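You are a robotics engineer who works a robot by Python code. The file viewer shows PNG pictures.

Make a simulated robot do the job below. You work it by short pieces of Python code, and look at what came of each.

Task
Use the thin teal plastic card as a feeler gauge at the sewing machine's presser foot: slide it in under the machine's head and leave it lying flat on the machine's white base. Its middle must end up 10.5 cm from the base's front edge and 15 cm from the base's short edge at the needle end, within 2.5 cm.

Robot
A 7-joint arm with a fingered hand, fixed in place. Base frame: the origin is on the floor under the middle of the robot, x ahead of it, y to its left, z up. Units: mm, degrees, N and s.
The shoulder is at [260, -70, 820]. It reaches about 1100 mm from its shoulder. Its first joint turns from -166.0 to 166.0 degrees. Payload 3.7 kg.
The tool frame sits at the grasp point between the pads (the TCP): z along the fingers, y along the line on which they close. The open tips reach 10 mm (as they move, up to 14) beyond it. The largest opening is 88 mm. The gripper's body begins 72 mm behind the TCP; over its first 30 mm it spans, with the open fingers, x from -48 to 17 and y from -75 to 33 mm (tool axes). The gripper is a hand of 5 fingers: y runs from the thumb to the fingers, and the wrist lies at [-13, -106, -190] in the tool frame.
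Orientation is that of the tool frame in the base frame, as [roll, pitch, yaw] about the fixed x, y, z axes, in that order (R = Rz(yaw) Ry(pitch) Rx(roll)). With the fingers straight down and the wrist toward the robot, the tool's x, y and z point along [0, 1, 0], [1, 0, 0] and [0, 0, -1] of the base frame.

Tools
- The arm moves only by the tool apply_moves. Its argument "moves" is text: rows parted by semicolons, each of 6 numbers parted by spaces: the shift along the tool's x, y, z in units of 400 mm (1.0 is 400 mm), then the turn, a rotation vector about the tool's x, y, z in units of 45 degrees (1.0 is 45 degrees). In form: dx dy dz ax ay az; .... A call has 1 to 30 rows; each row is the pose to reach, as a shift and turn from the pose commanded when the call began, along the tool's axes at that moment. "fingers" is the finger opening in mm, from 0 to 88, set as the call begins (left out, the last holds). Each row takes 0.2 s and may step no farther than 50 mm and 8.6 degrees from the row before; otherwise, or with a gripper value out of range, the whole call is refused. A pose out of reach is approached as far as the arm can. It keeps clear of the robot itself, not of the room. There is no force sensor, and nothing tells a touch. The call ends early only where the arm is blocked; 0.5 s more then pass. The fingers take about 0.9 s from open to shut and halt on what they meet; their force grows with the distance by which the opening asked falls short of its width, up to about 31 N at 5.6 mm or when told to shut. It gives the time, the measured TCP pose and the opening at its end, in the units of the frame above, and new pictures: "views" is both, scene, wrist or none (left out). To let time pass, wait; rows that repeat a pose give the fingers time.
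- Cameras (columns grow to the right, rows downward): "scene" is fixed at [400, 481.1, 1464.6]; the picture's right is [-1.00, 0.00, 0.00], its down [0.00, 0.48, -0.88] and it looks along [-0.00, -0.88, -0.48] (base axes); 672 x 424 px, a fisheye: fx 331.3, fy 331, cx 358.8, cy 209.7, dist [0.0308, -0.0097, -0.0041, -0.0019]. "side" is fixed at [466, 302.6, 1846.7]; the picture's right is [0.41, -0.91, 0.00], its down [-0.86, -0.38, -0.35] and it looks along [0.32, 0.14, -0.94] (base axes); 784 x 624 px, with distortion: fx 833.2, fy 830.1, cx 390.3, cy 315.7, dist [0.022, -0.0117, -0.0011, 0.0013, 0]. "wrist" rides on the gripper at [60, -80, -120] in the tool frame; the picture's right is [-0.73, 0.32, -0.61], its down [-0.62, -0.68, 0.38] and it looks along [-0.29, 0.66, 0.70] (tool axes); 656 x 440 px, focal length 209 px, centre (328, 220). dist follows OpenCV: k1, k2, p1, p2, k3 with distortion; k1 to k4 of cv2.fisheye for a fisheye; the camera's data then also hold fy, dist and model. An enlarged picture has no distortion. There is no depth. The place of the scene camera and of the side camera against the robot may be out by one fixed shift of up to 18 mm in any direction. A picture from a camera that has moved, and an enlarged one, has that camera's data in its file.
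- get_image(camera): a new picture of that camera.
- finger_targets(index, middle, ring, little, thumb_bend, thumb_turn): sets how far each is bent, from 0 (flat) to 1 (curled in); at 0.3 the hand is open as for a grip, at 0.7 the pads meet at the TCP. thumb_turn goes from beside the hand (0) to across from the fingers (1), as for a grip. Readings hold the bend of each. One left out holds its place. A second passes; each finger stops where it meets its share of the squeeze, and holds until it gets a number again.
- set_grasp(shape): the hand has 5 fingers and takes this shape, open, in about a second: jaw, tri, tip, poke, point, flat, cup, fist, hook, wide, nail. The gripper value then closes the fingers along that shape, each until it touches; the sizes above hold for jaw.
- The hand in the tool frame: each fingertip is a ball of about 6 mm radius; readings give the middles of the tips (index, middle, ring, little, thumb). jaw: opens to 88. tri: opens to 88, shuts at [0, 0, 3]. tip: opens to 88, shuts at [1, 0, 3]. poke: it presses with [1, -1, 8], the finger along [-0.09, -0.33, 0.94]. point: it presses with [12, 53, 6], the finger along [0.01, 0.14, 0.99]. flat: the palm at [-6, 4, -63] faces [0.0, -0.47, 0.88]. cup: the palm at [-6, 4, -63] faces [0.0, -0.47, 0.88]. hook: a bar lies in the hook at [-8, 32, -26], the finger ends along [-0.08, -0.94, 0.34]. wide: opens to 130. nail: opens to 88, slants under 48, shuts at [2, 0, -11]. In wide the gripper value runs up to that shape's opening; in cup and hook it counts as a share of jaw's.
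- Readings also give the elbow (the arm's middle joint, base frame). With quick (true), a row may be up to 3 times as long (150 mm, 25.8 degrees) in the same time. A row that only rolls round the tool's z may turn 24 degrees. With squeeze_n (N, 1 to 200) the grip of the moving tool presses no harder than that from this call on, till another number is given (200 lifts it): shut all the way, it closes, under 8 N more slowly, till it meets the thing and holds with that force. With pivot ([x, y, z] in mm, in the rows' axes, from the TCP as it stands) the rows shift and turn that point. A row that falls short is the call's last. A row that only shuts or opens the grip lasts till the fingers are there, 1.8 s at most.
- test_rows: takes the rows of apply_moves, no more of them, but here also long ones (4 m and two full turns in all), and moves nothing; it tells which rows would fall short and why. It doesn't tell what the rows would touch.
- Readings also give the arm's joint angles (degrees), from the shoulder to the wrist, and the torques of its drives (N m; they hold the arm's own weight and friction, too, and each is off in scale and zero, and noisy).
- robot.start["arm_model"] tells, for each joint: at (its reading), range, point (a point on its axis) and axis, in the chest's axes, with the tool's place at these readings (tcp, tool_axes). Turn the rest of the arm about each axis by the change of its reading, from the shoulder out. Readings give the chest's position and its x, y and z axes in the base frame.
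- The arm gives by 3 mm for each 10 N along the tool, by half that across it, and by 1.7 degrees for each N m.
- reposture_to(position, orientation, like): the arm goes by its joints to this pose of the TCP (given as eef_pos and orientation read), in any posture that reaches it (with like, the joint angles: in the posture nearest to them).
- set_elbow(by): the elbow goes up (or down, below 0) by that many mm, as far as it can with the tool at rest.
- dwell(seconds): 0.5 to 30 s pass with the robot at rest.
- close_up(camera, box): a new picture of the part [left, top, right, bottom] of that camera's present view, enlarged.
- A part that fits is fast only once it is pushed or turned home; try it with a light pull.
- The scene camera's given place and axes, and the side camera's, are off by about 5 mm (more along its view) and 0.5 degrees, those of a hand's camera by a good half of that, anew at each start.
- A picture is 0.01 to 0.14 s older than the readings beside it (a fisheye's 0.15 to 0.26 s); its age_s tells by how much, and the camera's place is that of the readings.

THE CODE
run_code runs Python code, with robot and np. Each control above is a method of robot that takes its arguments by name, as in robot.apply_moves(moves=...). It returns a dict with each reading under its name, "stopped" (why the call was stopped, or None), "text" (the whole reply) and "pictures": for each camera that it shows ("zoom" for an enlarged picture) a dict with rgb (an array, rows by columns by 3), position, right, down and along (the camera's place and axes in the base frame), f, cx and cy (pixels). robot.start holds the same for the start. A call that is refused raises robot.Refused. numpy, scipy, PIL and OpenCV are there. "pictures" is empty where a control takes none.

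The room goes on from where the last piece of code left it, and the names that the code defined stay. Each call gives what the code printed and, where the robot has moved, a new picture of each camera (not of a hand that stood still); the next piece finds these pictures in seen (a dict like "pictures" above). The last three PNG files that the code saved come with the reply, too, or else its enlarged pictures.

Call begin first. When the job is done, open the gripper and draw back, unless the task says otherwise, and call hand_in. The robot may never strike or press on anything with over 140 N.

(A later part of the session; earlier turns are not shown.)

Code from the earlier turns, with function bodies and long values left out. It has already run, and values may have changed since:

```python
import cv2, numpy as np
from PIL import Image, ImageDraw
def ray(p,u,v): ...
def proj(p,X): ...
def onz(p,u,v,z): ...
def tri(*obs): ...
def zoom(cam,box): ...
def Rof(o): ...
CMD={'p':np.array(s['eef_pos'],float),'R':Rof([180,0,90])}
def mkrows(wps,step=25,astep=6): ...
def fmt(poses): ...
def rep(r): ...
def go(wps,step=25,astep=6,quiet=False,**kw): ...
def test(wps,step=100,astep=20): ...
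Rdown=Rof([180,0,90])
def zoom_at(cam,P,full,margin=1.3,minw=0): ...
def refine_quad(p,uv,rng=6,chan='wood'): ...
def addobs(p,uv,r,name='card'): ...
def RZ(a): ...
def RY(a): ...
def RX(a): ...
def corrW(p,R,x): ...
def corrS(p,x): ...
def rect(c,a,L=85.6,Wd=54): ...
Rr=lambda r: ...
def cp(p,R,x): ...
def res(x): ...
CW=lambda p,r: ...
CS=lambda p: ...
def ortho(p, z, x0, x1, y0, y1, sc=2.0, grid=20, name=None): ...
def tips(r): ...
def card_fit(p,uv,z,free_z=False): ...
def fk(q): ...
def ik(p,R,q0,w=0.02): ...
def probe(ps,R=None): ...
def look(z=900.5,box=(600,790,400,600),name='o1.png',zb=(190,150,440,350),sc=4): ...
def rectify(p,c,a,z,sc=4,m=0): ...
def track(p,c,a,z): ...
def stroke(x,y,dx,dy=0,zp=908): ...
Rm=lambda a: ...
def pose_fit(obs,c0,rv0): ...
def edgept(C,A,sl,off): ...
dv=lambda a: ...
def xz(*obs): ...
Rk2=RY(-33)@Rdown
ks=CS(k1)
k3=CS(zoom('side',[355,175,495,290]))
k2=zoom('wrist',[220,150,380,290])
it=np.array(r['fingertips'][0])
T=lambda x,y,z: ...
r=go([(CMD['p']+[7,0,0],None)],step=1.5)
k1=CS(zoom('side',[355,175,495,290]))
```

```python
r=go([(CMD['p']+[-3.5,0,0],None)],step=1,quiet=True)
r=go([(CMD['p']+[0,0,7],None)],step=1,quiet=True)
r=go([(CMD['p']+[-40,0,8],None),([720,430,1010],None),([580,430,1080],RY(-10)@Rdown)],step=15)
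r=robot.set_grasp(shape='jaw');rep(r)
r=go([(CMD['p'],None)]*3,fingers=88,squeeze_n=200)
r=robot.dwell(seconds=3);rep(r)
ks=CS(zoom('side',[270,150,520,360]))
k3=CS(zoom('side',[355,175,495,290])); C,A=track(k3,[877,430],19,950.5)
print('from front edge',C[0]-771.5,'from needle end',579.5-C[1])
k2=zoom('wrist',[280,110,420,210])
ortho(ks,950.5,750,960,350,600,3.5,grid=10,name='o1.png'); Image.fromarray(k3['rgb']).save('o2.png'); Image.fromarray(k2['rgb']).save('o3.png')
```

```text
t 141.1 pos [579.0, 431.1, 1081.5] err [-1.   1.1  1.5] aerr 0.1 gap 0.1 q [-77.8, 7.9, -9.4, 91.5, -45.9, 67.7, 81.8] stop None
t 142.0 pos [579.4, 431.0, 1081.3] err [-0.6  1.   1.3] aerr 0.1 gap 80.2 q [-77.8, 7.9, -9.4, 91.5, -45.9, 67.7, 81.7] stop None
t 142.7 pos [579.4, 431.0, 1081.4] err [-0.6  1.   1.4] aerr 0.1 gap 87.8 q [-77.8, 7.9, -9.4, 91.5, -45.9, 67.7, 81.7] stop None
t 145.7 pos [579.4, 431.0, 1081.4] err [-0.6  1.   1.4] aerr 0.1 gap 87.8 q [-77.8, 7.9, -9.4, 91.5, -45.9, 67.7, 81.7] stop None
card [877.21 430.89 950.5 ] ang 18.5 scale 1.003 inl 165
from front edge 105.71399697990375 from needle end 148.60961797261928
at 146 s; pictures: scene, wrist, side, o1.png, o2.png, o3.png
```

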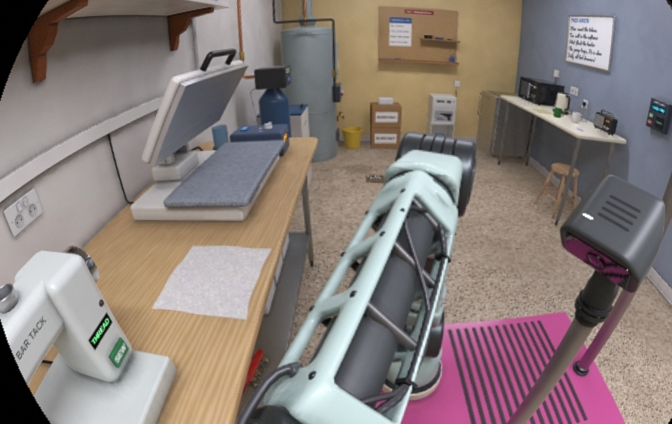

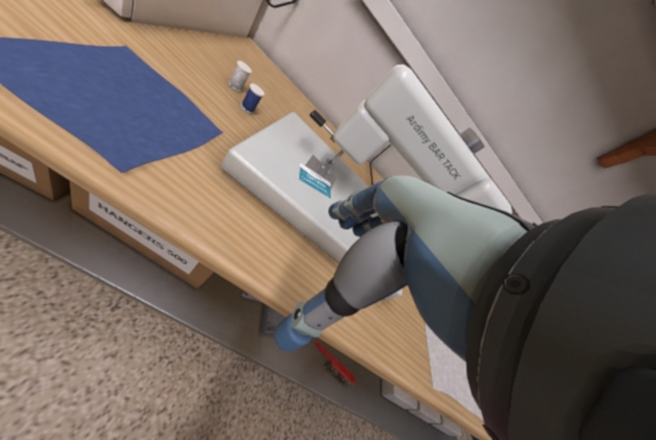

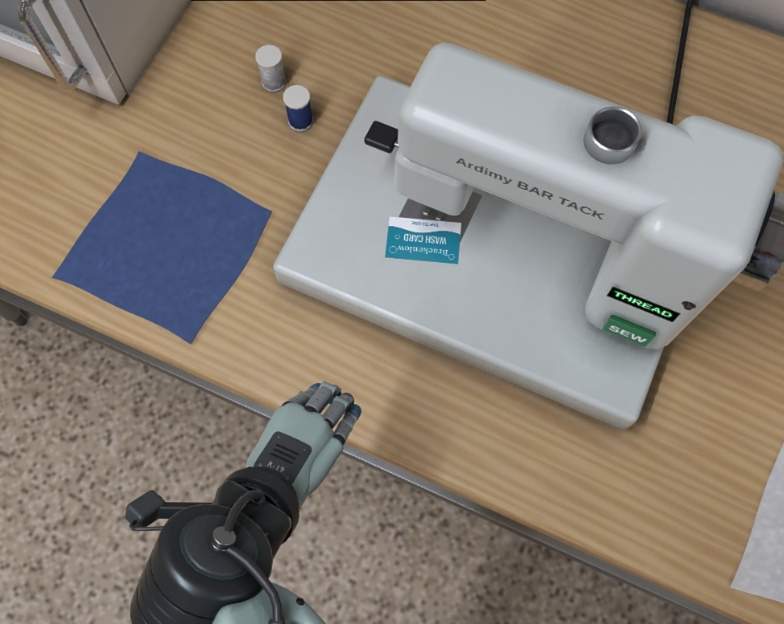

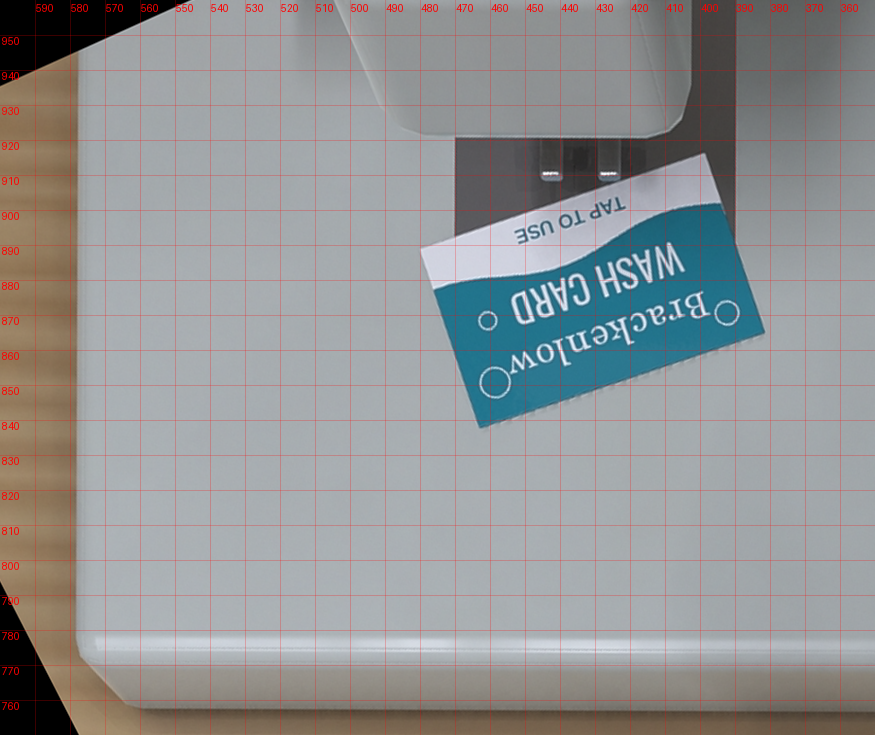

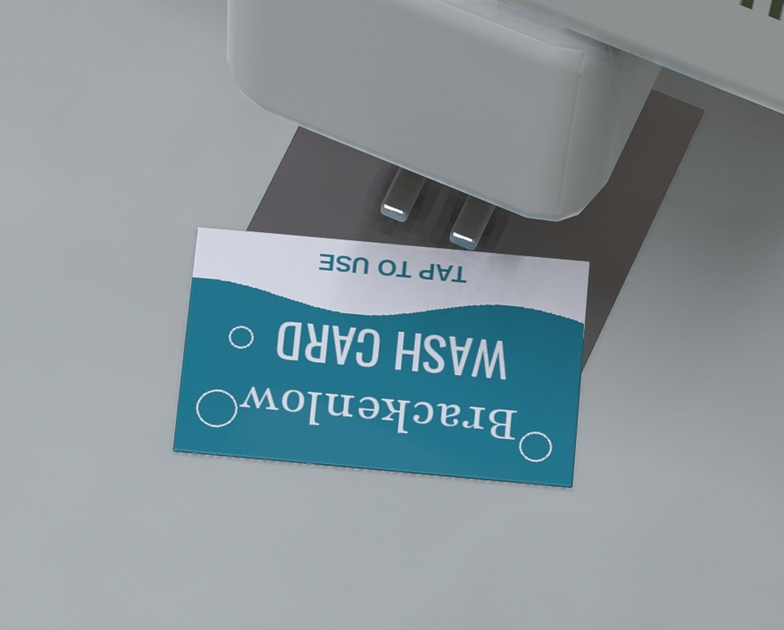

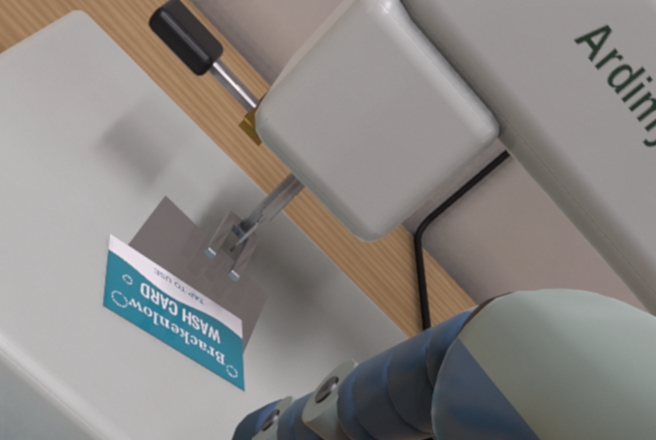

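Request:
hand_in()

```text
Handed in.
```

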